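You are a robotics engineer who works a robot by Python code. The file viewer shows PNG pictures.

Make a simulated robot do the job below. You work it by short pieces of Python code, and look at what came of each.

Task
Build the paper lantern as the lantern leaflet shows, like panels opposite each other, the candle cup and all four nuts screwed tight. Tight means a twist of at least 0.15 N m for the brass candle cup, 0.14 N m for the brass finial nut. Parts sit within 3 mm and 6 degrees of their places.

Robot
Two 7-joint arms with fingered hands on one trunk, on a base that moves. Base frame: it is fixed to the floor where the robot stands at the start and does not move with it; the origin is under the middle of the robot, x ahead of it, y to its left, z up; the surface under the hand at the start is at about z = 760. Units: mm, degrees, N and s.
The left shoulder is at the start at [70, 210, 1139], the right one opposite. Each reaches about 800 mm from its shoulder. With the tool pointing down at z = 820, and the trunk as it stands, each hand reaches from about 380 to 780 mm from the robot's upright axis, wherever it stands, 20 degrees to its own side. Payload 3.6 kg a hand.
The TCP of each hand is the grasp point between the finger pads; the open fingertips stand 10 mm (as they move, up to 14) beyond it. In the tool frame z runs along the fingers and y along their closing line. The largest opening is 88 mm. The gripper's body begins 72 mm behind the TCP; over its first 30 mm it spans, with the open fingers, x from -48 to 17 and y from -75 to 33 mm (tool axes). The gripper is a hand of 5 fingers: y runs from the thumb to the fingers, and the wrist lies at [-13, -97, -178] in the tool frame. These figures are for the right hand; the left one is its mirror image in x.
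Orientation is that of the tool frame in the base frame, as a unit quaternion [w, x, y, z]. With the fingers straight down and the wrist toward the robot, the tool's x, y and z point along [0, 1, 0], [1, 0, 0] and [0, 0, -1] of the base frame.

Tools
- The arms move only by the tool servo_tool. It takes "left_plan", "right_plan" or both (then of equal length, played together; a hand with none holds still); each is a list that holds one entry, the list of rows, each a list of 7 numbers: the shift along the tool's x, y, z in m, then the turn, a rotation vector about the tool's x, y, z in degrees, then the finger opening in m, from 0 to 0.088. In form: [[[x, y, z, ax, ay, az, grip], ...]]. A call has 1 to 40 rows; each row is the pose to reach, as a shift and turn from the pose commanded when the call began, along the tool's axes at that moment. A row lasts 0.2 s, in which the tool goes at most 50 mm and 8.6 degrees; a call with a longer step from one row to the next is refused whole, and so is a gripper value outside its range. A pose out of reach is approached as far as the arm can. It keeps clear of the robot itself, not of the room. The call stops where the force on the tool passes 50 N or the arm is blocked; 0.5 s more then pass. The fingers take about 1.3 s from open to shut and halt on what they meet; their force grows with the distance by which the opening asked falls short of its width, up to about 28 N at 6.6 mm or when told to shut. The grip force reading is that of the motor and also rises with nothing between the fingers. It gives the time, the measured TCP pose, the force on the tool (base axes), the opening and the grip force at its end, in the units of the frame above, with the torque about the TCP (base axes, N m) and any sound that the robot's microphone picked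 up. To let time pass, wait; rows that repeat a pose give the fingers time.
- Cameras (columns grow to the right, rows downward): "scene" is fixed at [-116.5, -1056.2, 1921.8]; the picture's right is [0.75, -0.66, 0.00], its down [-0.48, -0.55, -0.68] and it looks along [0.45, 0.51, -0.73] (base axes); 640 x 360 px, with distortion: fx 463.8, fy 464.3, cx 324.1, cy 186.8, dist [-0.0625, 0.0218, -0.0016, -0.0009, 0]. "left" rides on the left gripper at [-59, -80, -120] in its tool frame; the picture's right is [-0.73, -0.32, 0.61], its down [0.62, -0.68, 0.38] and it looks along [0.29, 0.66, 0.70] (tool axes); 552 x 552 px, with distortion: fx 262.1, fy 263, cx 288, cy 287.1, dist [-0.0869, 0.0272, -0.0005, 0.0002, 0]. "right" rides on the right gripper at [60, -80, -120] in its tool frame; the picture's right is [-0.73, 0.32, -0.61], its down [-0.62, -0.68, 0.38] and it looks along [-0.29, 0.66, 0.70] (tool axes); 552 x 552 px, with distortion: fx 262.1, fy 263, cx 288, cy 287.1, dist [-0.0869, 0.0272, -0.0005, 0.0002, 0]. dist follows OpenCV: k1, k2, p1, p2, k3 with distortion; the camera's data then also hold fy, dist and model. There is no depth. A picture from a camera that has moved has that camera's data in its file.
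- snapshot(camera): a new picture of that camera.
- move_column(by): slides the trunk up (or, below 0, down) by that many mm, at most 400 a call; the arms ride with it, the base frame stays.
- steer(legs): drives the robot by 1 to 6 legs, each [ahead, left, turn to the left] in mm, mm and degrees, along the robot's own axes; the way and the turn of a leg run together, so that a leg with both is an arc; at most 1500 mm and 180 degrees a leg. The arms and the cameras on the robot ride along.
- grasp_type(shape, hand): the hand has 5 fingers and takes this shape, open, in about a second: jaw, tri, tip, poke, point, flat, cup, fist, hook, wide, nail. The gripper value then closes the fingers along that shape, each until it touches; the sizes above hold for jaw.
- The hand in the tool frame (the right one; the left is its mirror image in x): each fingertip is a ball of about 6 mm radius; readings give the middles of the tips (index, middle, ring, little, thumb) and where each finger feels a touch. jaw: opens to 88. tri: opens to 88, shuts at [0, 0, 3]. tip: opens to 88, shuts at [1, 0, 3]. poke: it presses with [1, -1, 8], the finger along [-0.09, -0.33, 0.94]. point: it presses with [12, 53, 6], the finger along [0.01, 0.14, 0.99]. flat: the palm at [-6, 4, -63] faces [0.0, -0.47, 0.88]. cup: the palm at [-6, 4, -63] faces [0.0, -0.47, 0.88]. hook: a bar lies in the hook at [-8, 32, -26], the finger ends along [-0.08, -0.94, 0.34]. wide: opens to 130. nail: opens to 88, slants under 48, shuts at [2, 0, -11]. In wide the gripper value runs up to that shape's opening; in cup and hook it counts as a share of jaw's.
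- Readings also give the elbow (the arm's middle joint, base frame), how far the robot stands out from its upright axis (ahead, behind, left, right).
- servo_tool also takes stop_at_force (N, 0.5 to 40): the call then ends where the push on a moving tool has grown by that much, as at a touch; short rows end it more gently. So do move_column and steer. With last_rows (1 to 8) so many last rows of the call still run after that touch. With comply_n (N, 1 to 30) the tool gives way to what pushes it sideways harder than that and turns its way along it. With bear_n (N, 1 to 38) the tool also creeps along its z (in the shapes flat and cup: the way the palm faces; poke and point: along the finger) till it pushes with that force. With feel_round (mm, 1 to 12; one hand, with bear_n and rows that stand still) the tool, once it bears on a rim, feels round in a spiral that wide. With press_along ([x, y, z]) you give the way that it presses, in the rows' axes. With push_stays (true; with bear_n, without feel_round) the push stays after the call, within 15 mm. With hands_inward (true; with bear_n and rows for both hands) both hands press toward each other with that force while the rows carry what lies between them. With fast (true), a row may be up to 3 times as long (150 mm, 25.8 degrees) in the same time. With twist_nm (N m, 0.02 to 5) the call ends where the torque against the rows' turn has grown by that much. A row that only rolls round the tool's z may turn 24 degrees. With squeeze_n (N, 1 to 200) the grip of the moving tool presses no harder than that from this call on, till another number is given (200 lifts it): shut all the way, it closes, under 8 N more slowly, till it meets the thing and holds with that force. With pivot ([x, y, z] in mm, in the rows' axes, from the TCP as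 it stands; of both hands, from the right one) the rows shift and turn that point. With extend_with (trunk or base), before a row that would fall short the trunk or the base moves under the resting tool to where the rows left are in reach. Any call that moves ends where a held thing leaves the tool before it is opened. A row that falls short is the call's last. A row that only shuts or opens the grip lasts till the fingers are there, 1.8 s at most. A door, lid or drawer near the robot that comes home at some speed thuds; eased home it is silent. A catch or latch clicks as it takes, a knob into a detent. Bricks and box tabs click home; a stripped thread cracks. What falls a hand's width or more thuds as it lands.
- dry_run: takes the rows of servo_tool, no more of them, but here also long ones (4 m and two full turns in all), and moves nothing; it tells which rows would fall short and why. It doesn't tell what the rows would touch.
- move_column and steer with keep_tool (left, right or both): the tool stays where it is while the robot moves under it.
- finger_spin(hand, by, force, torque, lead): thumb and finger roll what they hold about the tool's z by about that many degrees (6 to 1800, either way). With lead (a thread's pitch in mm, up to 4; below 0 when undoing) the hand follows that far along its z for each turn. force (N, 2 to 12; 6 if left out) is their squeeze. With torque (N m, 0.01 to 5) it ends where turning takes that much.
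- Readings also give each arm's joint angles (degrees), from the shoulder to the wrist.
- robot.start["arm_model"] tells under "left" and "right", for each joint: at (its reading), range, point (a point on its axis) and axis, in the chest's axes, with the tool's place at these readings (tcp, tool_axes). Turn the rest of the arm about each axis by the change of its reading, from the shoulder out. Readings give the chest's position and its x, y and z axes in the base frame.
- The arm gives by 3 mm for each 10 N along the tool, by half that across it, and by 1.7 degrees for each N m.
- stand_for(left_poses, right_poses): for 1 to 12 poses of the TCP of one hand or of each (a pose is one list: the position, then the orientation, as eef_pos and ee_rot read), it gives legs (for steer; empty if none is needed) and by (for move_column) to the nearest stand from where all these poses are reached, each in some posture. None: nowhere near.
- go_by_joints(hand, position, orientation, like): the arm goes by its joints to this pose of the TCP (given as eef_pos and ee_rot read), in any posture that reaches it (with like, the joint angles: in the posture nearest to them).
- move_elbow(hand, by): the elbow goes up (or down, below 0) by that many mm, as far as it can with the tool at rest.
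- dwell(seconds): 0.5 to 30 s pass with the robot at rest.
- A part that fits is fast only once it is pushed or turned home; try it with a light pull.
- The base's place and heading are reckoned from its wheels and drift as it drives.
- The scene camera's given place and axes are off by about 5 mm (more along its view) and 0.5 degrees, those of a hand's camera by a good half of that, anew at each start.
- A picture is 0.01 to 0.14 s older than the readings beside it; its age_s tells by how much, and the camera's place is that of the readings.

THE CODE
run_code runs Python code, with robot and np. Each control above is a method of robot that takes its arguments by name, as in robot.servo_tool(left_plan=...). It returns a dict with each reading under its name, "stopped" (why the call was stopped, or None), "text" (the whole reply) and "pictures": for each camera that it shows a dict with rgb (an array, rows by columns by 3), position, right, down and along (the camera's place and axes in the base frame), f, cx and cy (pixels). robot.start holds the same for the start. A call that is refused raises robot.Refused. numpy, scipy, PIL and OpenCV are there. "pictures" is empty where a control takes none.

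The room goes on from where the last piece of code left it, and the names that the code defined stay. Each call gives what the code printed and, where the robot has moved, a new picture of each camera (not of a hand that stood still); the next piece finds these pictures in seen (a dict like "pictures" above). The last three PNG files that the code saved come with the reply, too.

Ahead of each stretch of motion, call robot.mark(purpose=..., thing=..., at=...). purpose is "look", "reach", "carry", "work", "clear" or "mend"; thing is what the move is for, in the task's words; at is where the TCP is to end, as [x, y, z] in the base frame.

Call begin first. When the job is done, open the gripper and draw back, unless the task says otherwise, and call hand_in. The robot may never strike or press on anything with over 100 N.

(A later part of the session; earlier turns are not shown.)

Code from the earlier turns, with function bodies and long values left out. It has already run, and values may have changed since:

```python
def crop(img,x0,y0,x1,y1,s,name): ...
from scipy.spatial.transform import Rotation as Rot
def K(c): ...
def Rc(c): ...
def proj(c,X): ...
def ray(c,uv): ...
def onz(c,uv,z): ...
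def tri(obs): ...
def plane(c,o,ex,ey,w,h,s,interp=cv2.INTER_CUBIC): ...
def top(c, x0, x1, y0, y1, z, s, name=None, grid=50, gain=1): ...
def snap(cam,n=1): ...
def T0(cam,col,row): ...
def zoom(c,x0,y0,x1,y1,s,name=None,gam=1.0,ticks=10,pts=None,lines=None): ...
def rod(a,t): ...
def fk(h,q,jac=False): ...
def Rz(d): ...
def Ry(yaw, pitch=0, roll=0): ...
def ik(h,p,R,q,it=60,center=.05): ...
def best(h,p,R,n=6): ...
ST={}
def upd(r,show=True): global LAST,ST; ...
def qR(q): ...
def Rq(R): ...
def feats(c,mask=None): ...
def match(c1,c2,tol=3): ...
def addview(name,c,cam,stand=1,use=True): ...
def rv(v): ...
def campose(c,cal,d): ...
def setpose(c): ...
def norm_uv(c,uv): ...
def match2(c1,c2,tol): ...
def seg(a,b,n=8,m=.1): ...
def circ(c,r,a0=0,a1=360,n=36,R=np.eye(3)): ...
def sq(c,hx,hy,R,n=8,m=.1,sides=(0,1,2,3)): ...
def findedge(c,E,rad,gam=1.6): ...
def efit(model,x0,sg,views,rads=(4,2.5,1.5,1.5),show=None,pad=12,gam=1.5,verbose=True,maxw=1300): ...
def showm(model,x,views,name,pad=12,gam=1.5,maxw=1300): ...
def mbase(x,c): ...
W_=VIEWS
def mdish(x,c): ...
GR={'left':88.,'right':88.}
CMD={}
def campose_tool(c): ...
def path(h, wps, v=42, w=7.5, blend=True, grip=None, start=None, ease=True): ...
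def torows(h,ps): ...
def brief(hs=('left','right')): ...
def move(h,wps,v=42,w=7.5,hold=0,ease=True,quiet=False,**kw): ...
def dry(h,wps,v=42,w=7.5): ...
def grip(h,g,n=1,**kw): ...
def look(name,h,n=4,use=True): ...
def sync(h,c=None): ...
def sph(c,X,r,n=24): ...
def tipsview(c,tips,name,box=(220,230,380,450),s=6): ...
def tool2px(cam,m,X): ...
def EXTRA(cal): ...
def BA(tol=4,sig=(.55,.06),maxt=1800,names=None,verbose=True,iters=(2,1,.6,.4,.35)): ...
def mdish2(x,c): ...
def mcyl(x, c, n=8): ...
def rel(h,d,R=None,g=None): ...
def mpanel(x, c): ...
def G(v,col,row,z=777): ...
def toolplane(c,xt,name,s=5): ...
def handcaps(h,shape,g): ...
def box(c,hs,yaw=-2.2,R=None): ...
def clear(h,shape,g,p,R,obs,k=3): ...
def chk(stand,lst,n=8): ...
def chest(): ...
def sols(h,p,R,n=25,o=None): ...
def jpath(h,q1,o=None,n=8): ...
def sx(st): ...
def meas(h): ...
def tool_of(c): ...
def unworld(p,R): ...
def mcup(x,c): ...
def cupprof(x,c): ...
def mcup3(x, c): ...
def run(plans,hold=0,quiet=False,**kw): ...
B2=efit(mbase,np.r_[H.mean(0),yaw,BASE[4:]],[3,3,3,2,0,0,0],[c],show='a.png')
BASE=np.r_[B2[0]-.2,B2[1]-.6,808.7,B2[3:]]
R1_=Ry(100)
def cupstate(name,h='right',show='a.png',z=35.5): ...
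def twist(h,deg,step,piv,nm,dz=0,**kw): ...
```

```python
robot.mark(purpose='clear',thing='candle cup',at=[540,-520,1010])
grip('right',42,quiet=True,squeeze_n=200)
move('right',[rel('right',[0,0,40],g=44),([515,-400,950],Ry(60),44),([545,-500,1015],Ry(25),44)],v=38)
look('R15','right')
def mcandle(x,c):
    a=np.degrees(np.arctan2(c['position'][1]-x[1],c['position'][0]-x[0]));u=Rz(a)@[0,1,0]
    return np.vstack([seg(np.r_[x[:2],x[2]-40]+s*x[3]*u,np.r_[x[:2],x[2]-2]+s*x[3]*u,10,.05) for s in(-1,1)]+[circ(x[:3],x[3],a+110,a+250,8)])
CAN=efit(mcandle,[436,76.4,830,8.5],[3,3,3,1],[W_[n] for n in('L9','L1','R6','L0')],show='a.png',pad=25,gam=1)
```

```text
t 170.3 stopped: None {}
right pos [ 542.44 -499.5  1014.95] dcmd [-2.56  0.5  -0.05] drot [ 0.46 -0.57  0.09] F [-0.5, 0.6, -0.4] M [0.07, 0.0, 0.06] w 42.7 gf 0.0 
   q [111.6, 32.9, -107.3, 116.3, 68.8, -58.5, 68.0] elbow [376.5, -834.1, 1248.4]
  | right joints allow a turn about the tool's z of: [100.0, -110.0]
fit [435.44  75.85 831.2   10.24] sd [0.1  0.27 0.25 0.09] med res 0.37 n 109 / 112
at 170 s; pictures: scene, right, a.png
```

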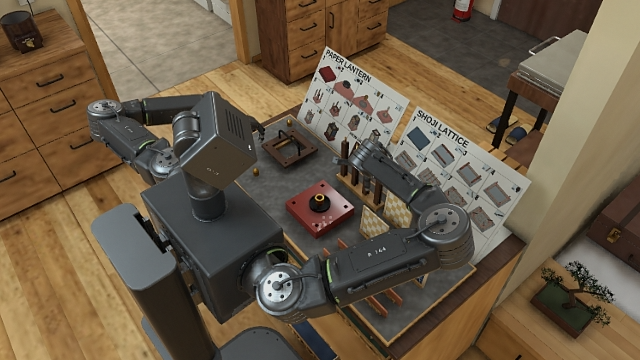

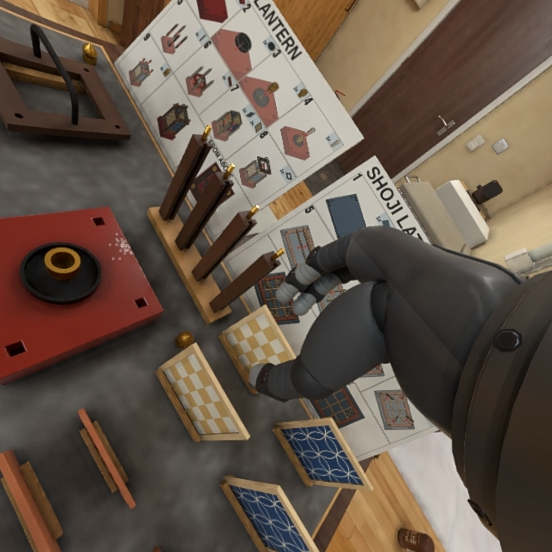

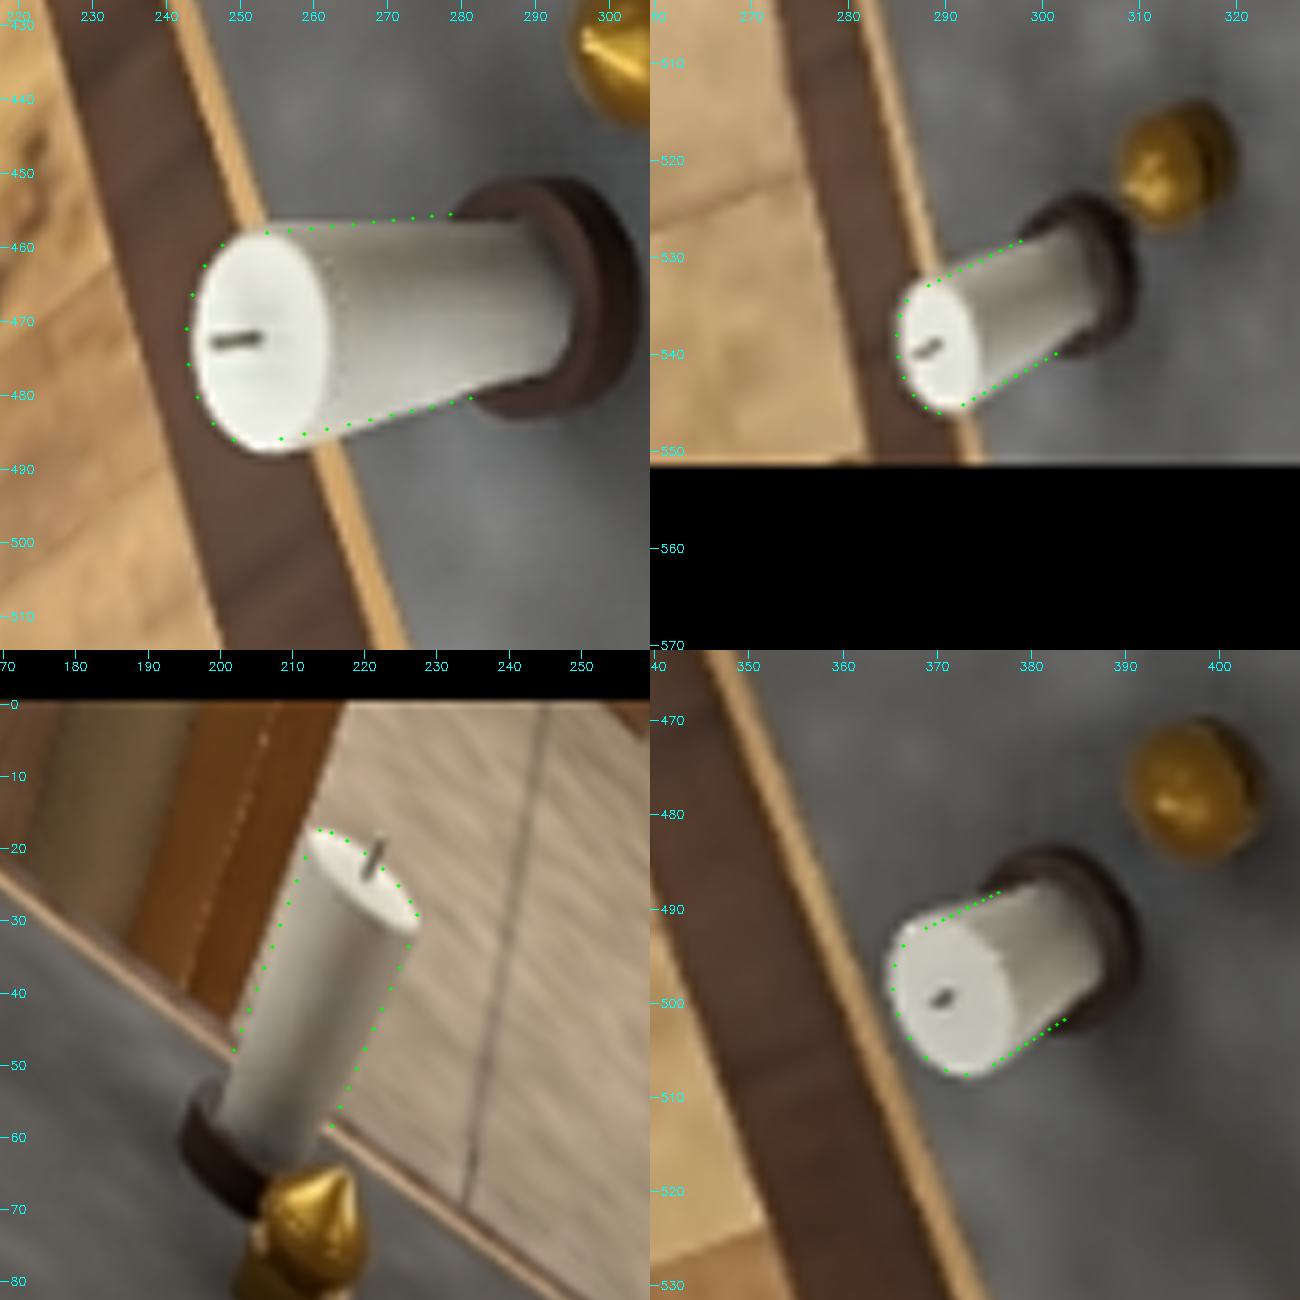

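```python
def mcandle(x,c):
    a=np.degrees(np.arctan2(c['position'][1]-x[1],c['position'][0]-x[0]));u=Rz(a)@[0,1,0]
    return np.vstack([seg(np.r_[x[:2],x[2]-42]+s*x[4]*u,np.r_[x[:2],x[2]]+s*x[3]*u,10,.05) for s in(-1,1)]+[circ(x[:3],x[3],0,360,16)])
CAN=efit(mcandle,[435.5,76,831,10.8,9],[3,3,3,1,1],[W_[n] for n in('L9','L1','R6','L0')],rads=(2,1.5,1.2))
for yaw in (0,20):
    for s in [s for s in sols('left',[436,70,890],Ry(yaw),40) if s[1][5]<0][::2][:7]:print(yaw,s)
for s in [s for s in sols('left',[496,-339,885],Ry(-50),40) if s[1][5]<0][::2][:5]:print(s)
print(ST['left_joint angles'])
```

```text
fit [435.61  75.81 830.68  11.17   9.5 ] sd [0.08 0.22 0.24 0.11 0.13] med res 0.29 n 125 / 144
0 (41, [42, 106, -70, 101, 103, -25, -9], [84, 34, 1203])
0 (40, [36, 107, -66, 101, 106, -23, -10], [89, 33, 1211])
0 (21, [120, 24, 126, 101, -76, -59, -131], [359, -122, 1277])
0 (19, [-35, 61, 44, 101, 74, -62, -10], [58, 9, 1034])
0 (19, [-36, 61, 44, 101, 74, -62, -10], [57, 10, 1036])
0 (18, [-23, 129, -42, 101, -115, -18, -125], [205, -16, 1308])
0 (17, [-25, 130, -42, 101, -111, -20, -128], [213, -21, 1311])
20 (36, [50, 106, -75, 108, 66, -32, 42], [77, 35, 1195])
20 (36, [45, 106, -72, 108, 66, -31, 43], [81, 34, 1201])
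20 (36, [34, 108, -64, 108, 65, -27, 46], [89, 32, 1216])
20 (36, [24, 109, -57, 108, 64, -24, 50], [99, 30, 1232])
20 (33, [101, 107, -114, 108, 64, -45, 32], [55, 33, 1130])
20 (27, [-6, 120, -42, 108, 41, -10, 87], [152, 7, 1288])
20 (22, [-14, 125, -41, 108, 1, -7, 132], [176, -5, 1304])
(22, [95, 58, -115, 122, 66, -37, 24], [300, -20, 1159])
(22, [64, 60, -77, 122, 65, -52, 14], [278, -16, 1080])
(22, [53, 58, -65, 122, 64, -57, 11], [270, -21, 1054])
(17, [43, 55, -52, 122, 62, -64, 7], [262, -31, 1022])
(16, [41, 54, -50, 122, 62, -65, 7], [261, -33, 1017])
[94.4, 102.5, -108.2, 119.2, -104.1, 41.6, -168.7]
at 170 s; pictures: none, as the robot has not moved
```

```python
oc,Q=chest();q1,err,mg,_=ik('left',Q.T@(np.array([436,74,900])-oc),Q.T@Ry(8),[85,106,-100,104,85,-40,10],center=0);print(q1,err,mg)
jpath('left',q1,n=10)
```

```text
[ 84.83 106.11 -99.97 104.12  81.7  -38.47   9.41] 2.9193331474576017e-13 39.88154609153413
[451. -52. 901.] z axis [ 0.   -0.01 -1.  ] elbow [  77.   37. 1141.] wrist [ 357.  -21. 1079.]
[468. -98. 933.] z axis [ 0.08 -0.55 -0.83] elbow [  75.   37. 1142.] wrist [ 357.  -10. 1078.]
[ 497. -111.  983.] z axis [ 0.31 -0.86 -0.41] elbow [  73.   37. 1143.] wrist [ 356.   -0. 1077.]
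[ 528.  -84. 1031.] z axis [ 0.61 -0.79  0.06] elbow [  71.   36. 1145.] wrist [ 354.   10. 1077.]
[ 549.  -26. 1056.] z axis [ 0.85 -0.38  0.36] elbow [  69.   36. 1146.] wrist [ 352.   21. 1076.]
[ 551.   42. 1050.] z axis [0.92 0.18 0.34] elbow [  66.   36. 1147.] wrist [ 350.   31. 1076.]
[ 534.   96. 1016.] z axis [0.78 0.62 0.02] elbow [  64.   36. 1149.] wrist [ 348.   42. 1076.]
[502. 120. 968.] z axis [ 0.5   0.74 -0.45] elbow [  62.   35. 1150.] wrist [ 345.   52. 1076.]
[466. 111. 924.] z axis [ 0.2   0.49 -0.85] elbow [  60.   35. 1152.] wrist [ 342.   63. 1077.]
[436.  74. 900.] z axis [-0.  0. -1.] elbow [  58.   34. 1154.] wrist [ 338.   73. 1078.]
at 170 s; pictures: none, as the robot has not moved
```

```python
robot.mark(purpose='reach',thing='candle',at=[436,76,820])
p,R=unworld([435,75,895],Ry(8))
try:
    upd(robot.go_by_joints(hand='left',position=p.tolist(),orientation=Rq(R),like=[85,106,-100,104,82,-38,9]),False)
    CMD['left']=(np.array([435,75,895.]),Ry(8));brief('left')
    move('left',[([434.5,75.7,852],Ry(8),38)],v=15,hold=1)
    c=look('L12','left');p,R=tool_of(c)
    x=efit(mcandle,CAN,[3,3,.2,0,0],[c],show='a.png',pad=50);print(p,x[:3]-p)
except robot.Refused as e: print(e)
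```

```text
t 174.7 stopped: None {}
left pos [435.2   75.05 895.69] dcmd [0.2  0.05 0.69] drot [ 0.07  0.24 -0.05] F [0.0, -0.2, -0.4] M [0.0, 0.0, -0.03] w 44.4 gf 0.1 
   q [87.8, 106.1, -104.7, 103.7, 80.5, -36.8, 9.6] elbow [59.4, 32.1, 1160.3]
t 176.3 stopped: None {}
left pos [434.4   75.35 850.79] dcmd [-0.1  -0.35 -1.21] drot [ 0.07  0.24 -0.05] F [-0.4, -0.2, -0.1] M [0.01, 0.04, 0.0] w 38.3 gf 0.0 
   q [84.3, 103.0, -110.3, 100.7, 78.0, -27.8, 12.2] elbow [73.0, 33.6, 1157.9]
  | left joints allow a turn about the tool's z of: [0.0, 0.0]
fit [435.3   76.09 830.7   11.17   9.5 ] sd [0.15 0.15 0.2  0.   0.  ] med res 0.33 n 31 / 36
[433.86  74.44 850.56] [  1.44   1.64 -19.86]
at 176 s; pictures: scene, left, a.png
```

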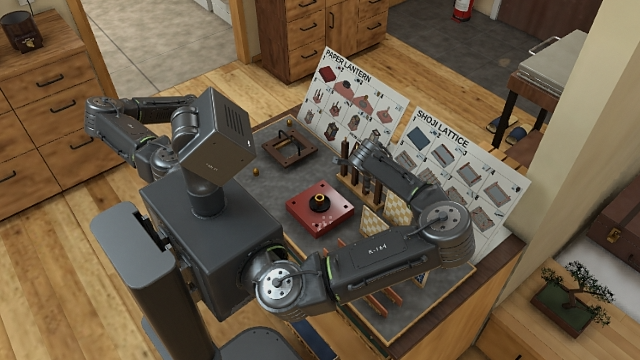

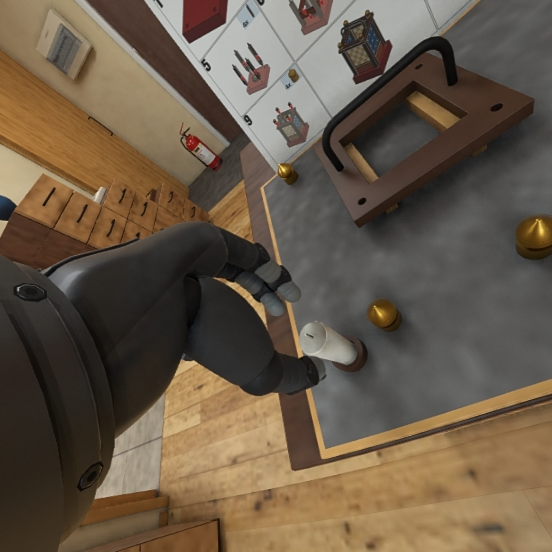

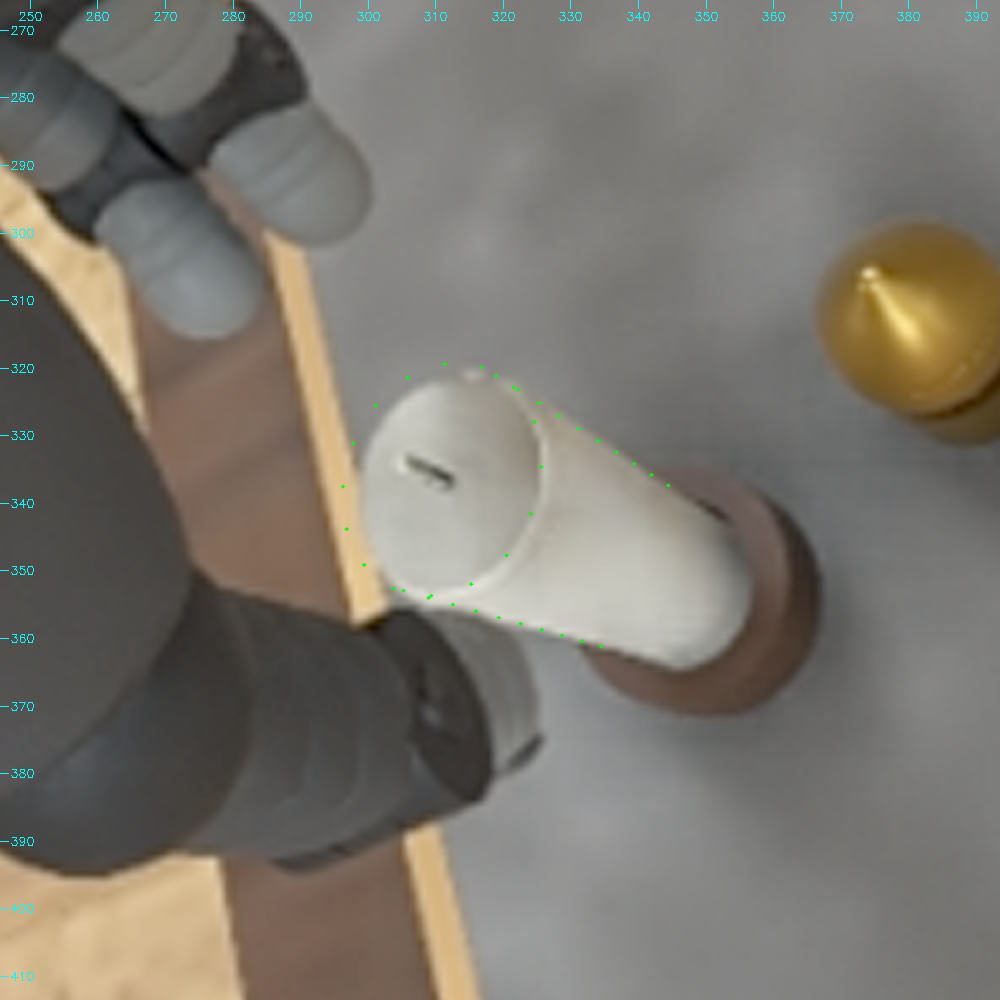

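```python
move('left',[rel('left',[0,.8,-30],g=32)],v=10,hold=1,quiet=True)
grip('left',8,n=1,squeeze_n=10)
print(ST['left_fingertips'])
c=look('L13','left',use=False);print(tool_of(c)[0])
robot.mark(purpose='carry',thing='candle',at=[496,-339,875])
if 12<ST['left_width']<24:
    move('left',[rel('left',[0,0,25])],v=8,ease=False,stop_at_force=6)
    wp=[([440,40,895],Ry(4)),([475,-200,915],Ry(-30)),([496,-338,905],Ry(-50))]
    dry('left',wp)
```

```text
t 179.1 stopped: None {}
left pos [435.61  77.55 822.89] dcmd [1.11 1.05 0.89] drot [ 0.07  0.24 -0.05] F [0.6, 0.0, -0.7] M [-0.04, 0.02, -0.01] w 15.3 gf 9.9 
   q [82.0, 99.7, -113.9, 97.6, 76.5, -21.9, 14.7] elbow [88.9, 33.6, 1157.6]
  | left_mean force: [0.12, 0.02, 0.08]
  | left_touch: [[-5.8, 9.6, 2.8], [5.4, 10.0, 2.5], -, -, [0.6, -11.2, 1.8]]
  | right_mean force: [-0.1, 0.05, 0.12]
  | left joints allow a turn about the tool's z of: [0.0, 0.0]
[[-7.2, 12.4, 3.4], [7.6, 12.6, 3.1], [20.5, -5.7, -50.9], [29.9, -6.1, -56.4], [-0.3, -14.8, 1.5]]
[435.49  76.97 821.77]
t 180.6 stopped: None {}
left pos [434.61  76.65 847.59] dcmd [0.11 0.15 0.59] drot [ 0.07  0.24 -0.05] F [0.1, 0.5, -0.5] M [-0.01, 0.01, 0.0] w 15.2 gf 9.7 
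   q [82.8, 102.3, -109.9, 100.1, 78.3, -26.7, 12.3] elbow [75.9, 35.6, 1157.5]
  | left_touch: [[-6.2, 10.4, 2.8], [6.0, 10.2, 2.6], -, -, [0.2, -11.2, 2.0]]
  | left joints allow a turn about the tool's z of: [0.0, 0.0]
12 every row is in reach
left fingertips at the last pose, as now bent (base frame): [[498.0, -356.0, 902.0], [510.0, -345.0, 902.0], [509.0, -324.0, 960.0], [517.0, -317.0, 965.0], [486.0, -329.0, 903.0]]
at 181 s; pictures: scene, left
```

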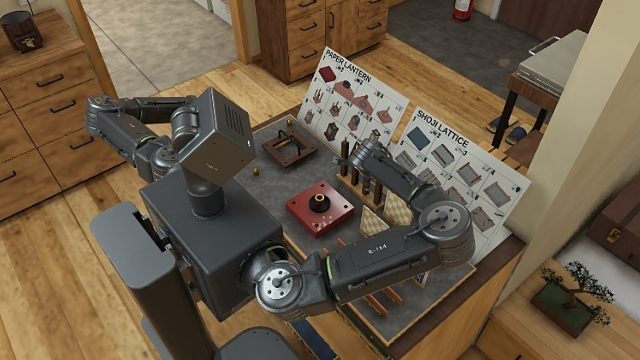

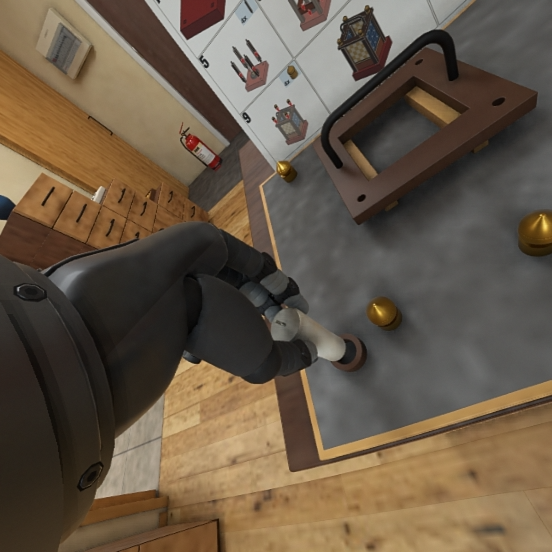

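```python
move('left',[([440,40,895],Ry(4)),([475,-200,915],Ry(-30)),([496,-338,903],Ry(-50))],v=36,hold=2)
c=look('L14','left');r=look('R16','right',use=False);p,R=tool_of(c)
bl=efit(mbase,BASE,[3,3,3,1,0,0,0],[c],rads=(5,3,2,1.2));br=efit(mbase,BASE,[3,3,3,1,0,0,0],[r],rads=(5,3,2,1.2))
def shift_view(c,b,ref=None):
    # move the view so that its base fit equals the reference
    ref=BASE if ref is None else ref
    c=dict(c);Q=Rz(ref[3]-b[3]);c['position']=Q@(c['position']-b[:3])+ref[:3]
    for k in('right','down','along'):c[k]=Q@c[k]
    c['fix']=(Q,ref[:3]-Q@b[:3]);return c
def tool_fix(c):
    p,R=tool_of(c);Q,t=c['fix'];return Q@p+t,Q@R
cl=shift_view(c,bl);cr=shift_view(r,br);p,R=tool_fix(cl)
def mcan2(x,c):
    Rr=rv([x[3],x[4],0]);o=np.array(x[:3]);v=Rr.T@(c['position']-o);a=np.degrees(np.arctan2(v[1],v[0]));u=Rr@Rz(a)@[0,1,0];z=Rr[:,2];L=x[7]
    return np.vstack([seg(o+s*x[5]*u,o+z*L+s*x[6]*u,12,.05) for s in(-1,1)]+[circ(o,x[5],a-70,a+70,10,Rr),circ(o+z*L,x[6],0,360,14,Rr)])
x=efit(mcan2,np.r_[p+R@[0,0,49.5],0,0,8.3,10.7,57.5],[3,3,2,4,4,1,.5,2],[cl,cr],show='a.png',pad=30,gam=1.2)
print(p,R.T@(x[:3]-p),x[:3]-BASE[:3])
```

```text
t 185.1 stopped: None {}
left pos [ 495.56 -338.63  903.16] dcmd [-0.44 -0.63  0.16] drot [-0.21 -0.09  0.06] F [0.4, -0.4, -0.1] M [-0.02, 0.01, -0.02] w 15.4 gf 8.6 
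   q [85.7, 60.9, -102.2, 123.9, 66.2, -42.4, 21.1] elbow [291.5, -17.1, 1148.3]
  | left_mean force: [-0.04, -0.18, -0.17]
  | left_touch: [[-6.4, 8.3, 2.9], [4.5, 10.6, 2.7], -, -, [-0.1, -11.6, 2.4]]
  | right_mean force: [0.11, 0.19, -0.06]
  | left joints allow a turn about the tool's z of: [140.0, -150.0]
fit [ 495.63 -340.37  808.99   -2.17   77.88   58.11    5.2 ] sd [0.05 0.06 0.14 0.04 0.   0.   0.  ] med res 0.15 n 97 / 104
fit [ 498.83 -338.76  809.61   -2.22   77.88   58.11    5.2 ] sd [0.12 0.11 0.39 0.08 0.   0.   0.  ] med res 0.10 n 55 / 104
fit [ 497.19 -337.14  853.64    0.64   -1.35    8.89   10.95   57.13] sd [0.12 0.09 0.32 0.17 0.17 0.1  0.08 0.36] med res 0.17 n 84 / 96
[ 495.36 -337.89  903.37] [ 1.77  0.44 49.74] [ 0.24  1.24 44.94]
at 185 s; pictures: scene, left, a.png
```

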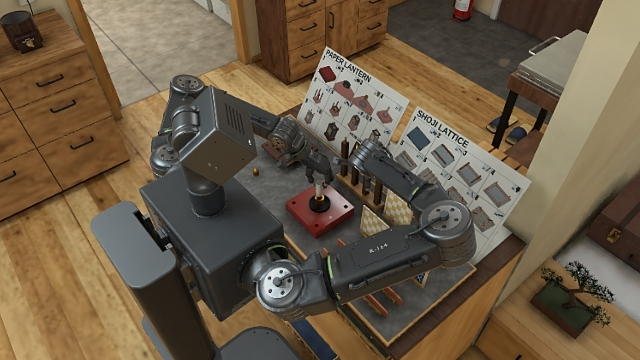

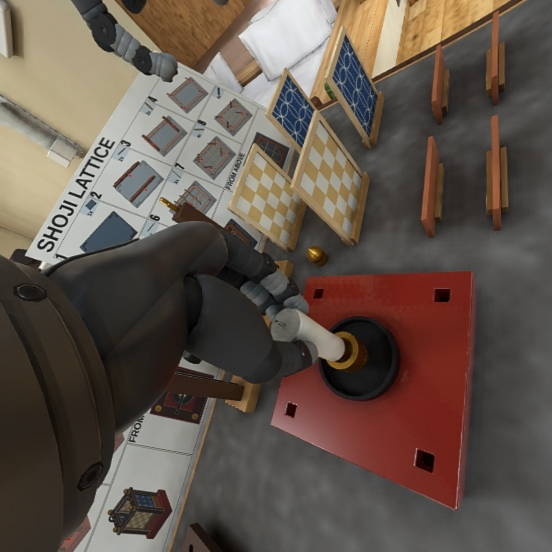

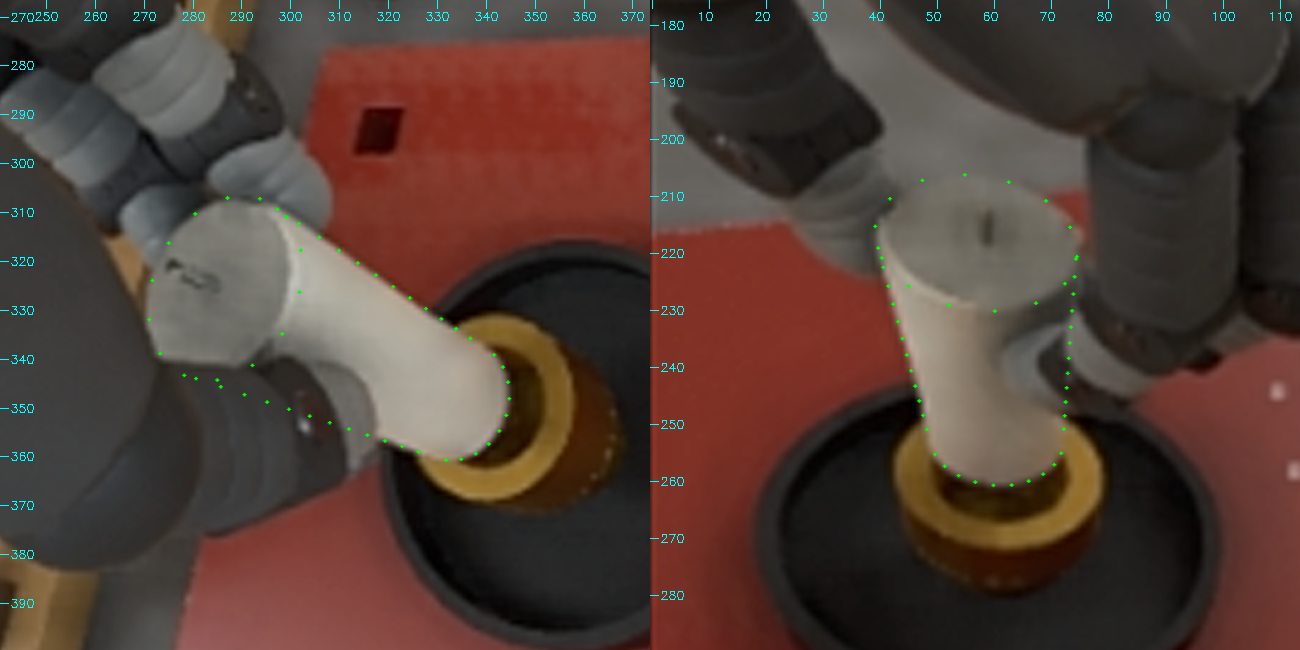

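```python
cu=efit(mcup,np.r_[BASE[:3]+[0,0,34.5],14.1,9.1],[2,2,2,.3,.3],[cl,cr],rads=(2,1.5,1.2));print(cu[:3]-BASE[:3])
def corr(h,ptool,pt,target,Q=np.eye(3)):
    # new commanded pose: rotate by Q about the point pt, and bring pt to target
    pn=np.array(target)+Q@(ptool-pt)
    return CMD[h][0]+(pn-ptool),Q@CMD[h][1]
Q=rv([-x[3],-x[4],0])
pn,Rn=corr('left',p,x[:3],[cu[0],cu[1],cu[2]+3],Q)
run({'left':path('left',[(pn,Rn)],v=4,ease=False)+[(pn,Rn,GR['left'])]+[(pn-[0,0,2*i],Rn,GR['left']) for i in range(1,11)]},stop_at_force=3)
def canstate():
    c=look('Lx','left',use=False);r=look('Rx','right',use=False)
    cl=shift_view(c,efit(mbase,BASE,[3,3,3,1,0,0,0],[c],rads=(5,3,2,1.2),verbose=False));cr=shift_view(r,efit(mbase,BASE,[3,3,3,1,0,0,0],[r],rads=(5,3,2,1.2),verbose=False));p,R=tool_fix(cl)
    x=efit(mcan2,np.r_[p+R@[1,0.4,49.7],0,0,8.89,10.95,57.13],[3,3,2,4,4,0,0,0],[cl,cr],show='a.png',pad=30,gam=1.2)
    print('tcp',p-BASE[:3],'foot in tool',R.T@(x[:3]-p),'foot',x[:3]-BASE[:3]);return p,R,x
p,R,x=canstate()
```

```text
fit [ 497.14 -338.37  843.45   14.18    9.44] sd [0.07 0.05 0.16 0.05 0.07] med res 0.09 n 65 / 88
[ 0.19  0.02 34.75]
t 188.4 stopped: stopped in row 13 (left hand): the force on the tool changed by as much as was asked; the commanded pose now lies on the row's line, as far along as the tool got {}
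left pos [ 496.96 -339.73  880.06] dcmd [-0.17 -1.06  0.  ] drot [-0.04 -0.15  0.06] F [-0.1, -1.4, 0.0] M [0.0, 0.02, 0.01] w 15.7 gf 10.3 
   q [82.7, 59.7, -102.8, 121.0, 65.5, -40.0, 20.1] elbow [291.9, -17.5, 1135.7]
  | left_touch: [[-4.6, 8.8, 3.1], [6.2, 10.7, 2.6], -, -, [1.1, -10.6, 2.1]]
  | left joints allow a turn about the tool's z of: [140.0, -160.0]
  | stopped in row 13 (left hand): the force on the tool changed by as much as was asked; the commanded pose now lies on the row's line, as far along as the tool got
fit [ 497.25 -338.55  830.47   -1.13    1.78    8.89   10.95   57.13] sd [0.14 0.18 0.19 0.23 0.2  0.   0.   0.  ] med res 0.39 n 84 / 96
tcp [ 0.32  0.53 71.39] foot in tool [ 0.53  0.72 49.61] foot [ 0.31 -0.16 21.77]
at 188 s; pictures: scene, left, a.png
```

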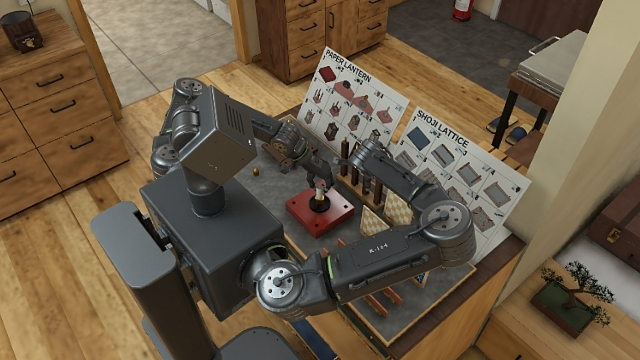

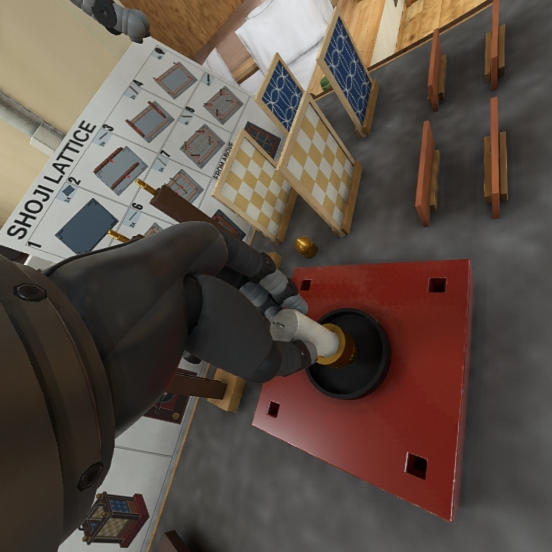

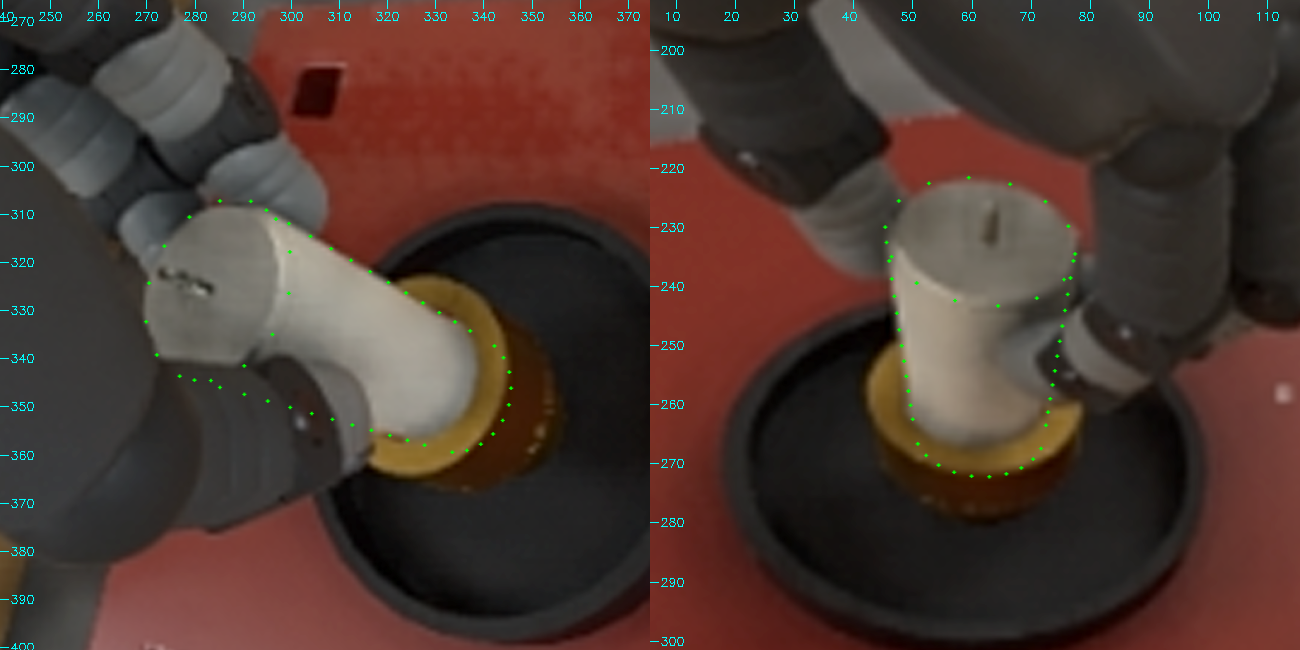

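```python
robot.mark(purpose='work',thing='candle',at=[497,-339,879])
run({'left':[rel('left',[-.3,-.3,0])]*6},bear_n=8,squeeze_n=16)
def mcan2(x,c,foot=False):
    Rr=rv([x[3],x[4],0]);o=np.array(x[:3]);v=Rr.T@(c['position']-o);a=np.degrees(np.arctan2(v[1],v[0]));u=Rr@Rz(a)@[0,1,0];z=Rr[:,2];L=x[7];r1=x[5]+(x[6]-x[5])*.35
    return np.vstack([seg(o+z*L*.35+s*r1*u,o+z*L+s*x[6]*u,12,.05) for s in(-1,1)]+[circ(o+z*L,x[6],0,360,14,Rr)])
p,R,x=canstate()
```

```text
t 189.7 stopped: None {}
left pos [ 497.06 -338.63  877.26] dcmd [ 0.3   0.37 -0.01] drot [-0.07 -0.4   0.06] F [-0.1, -1.8, 8.1] M [0.01, 0.03, -0.01] w 16.3 gf 16.1 
   q [82.3, 59.8, -102.8, 121.0, 65.1, -39.6, 20.0] elbow [292.2, -19.7, 1135.9]
  | left_mean force: [-0.28, -0.85, 5.6]
  | left_touch: [[-5.2, 9.4, 3.4], [5.4, 11.3, 3.6], -, -, [0.8, -9.5, 3.2]]
  | right_mean force: [0.27, 0.0, -0.1]
  | left joints allow a turn about the tool's z of: [140.0, -150.0]
fit [ 497.15 -338.8   830.15   -1.07    0.67    8.89   10.95   57.13] sd [0.27 0.25 0.16 0.32 0.35 0.   0.   0.  ] med res 0.26 n 64 / 76
tcp [-0.79  0.44 70.06] foot in tool [ 1.02  1.35 48.6 ] foot [ 0.21 -0.42 21.45]
at 190 s; pictures: scene, a.png
```

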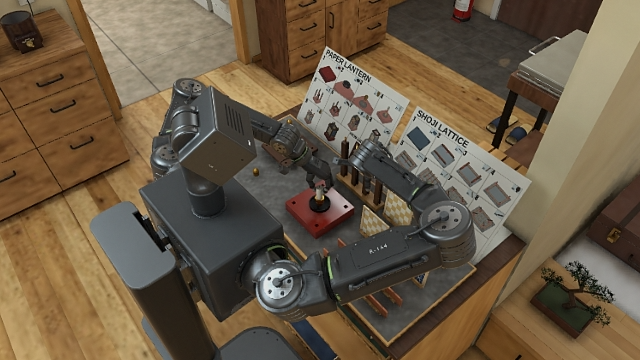

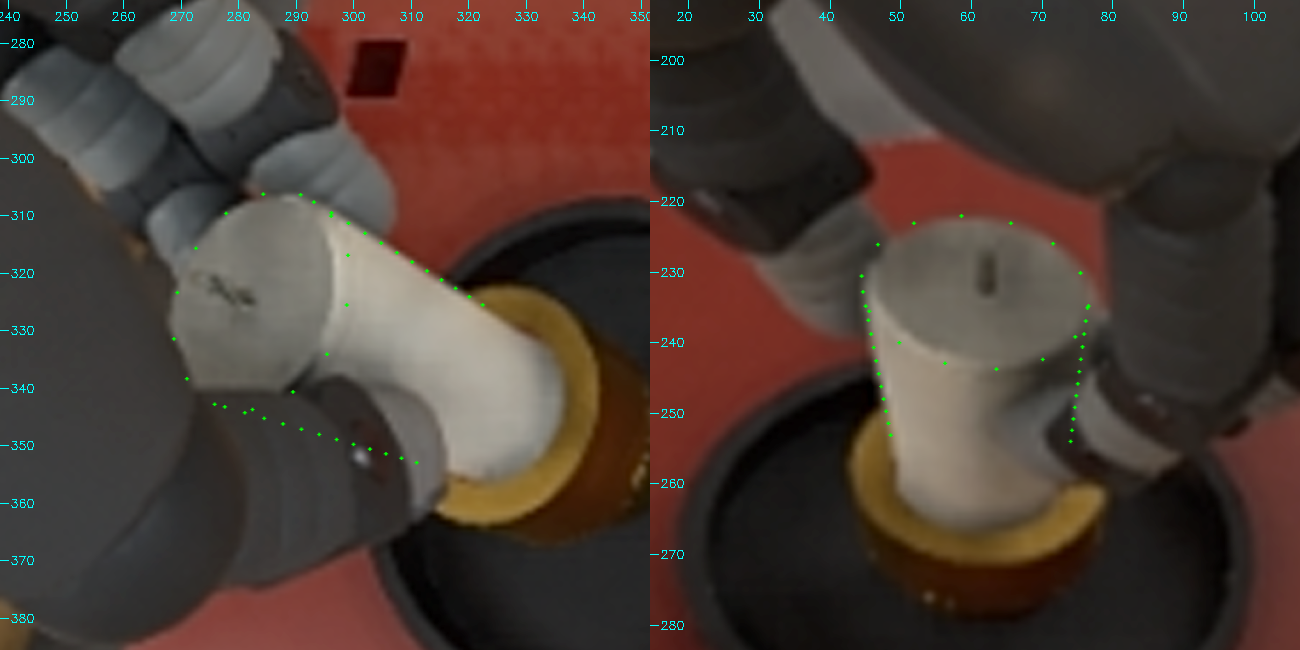

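```python
def mpost(x,c,z0=-135,z1=-4,n=12):
    # x: top centre xyz, tilt x,y, yaw, half width
    Rr=rv([x[3],x[4],0])@Rz(x[5]);o=np.array(x[:3]);v=Rr.T@(c['position']-o);hw=x[6]
    C=np.array([(-1,-1),(1,-1),(1,1),(-1,1)])*hw
    ang=np.arctan2(C[:,1]-v[1],C[:,0]-v[0])-np.arctan2(-v[1],-v[0]);ang=(ang+np.pi)%(2*np.pi)-np.pi
    return np.vstack([seg(o+Rr@np.r_[C[i],z0],o+Rr@np.r_[C[i],z1],n,.02) for i in(ang.argmin(),ang.argmax())])
print(tri([(W_['L0'],(465.8,240.0)),(W_['R0'],(231.5,105.6))]),tri([(W_['L0'],(475.5,281)),(W_['R0'],(192,178))]),tri([(W_['L0'],(465.2,226.8)),(W_['R0'],(245.3,95))]))
POST=[]
for i,y in enumerate((-277,-329,-382,-434)):
    POST.append(efit(mpost,[657-2*i,y,946,0,0,-2.2,9],[3,3,0,1,1,2,1],[W_[n] for n in('L2','L1','R0','R15','Sc4','L9')],show='ab'[i//3]+'.png' if i in(0,3) else None))
zoom(W_['R15'],150,115,300,330,6,'c.png',1.9)
```

```text
(array([ 649.79, -272.66,  935.7 ]), [array([ 0.1, -0.5]), array([-0.5, -0. ])]) (array([ 649.11, -272.58,  788.84]), [array([-0. ,  0.1]), array([0.1, 0. ])]) (array([ 655.11, -279.47,  957.23]), [array([ 0.2, -0.9]), array([-0.9, -0.1])])
fit [ 657.34 -280.37  946.      0.04    0.08    0.43    8.48] sd [0.18 0.11 0.   0.08 0.13 0.67 0.04] med res 0.11 n 137 / 144
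fit [ 655.29 -334.27  946.     -0.04    0.12   -0.91    8.52] sd [0.25 0.12 0.   0.08 0.16 0.61 0.04] med res 0.12 n 131 / 144
fit [ 651.94 -385.44  946.      0.16    0.31   -8.55   10.61] sd [0.42 0.19 0.   0.15 0.29 0.68 0.08] med res 0.20 n 84 / 144
fit [ 649.23 -438.08  946.     -0.11   -0.44   -1.56   11.81] sd [0.79 0.25 0.   0.14 0.41 0.74 0.13] med res 0.23 n 77 / 144
at 190 s; pictures: a.png, b.png, c.png
```

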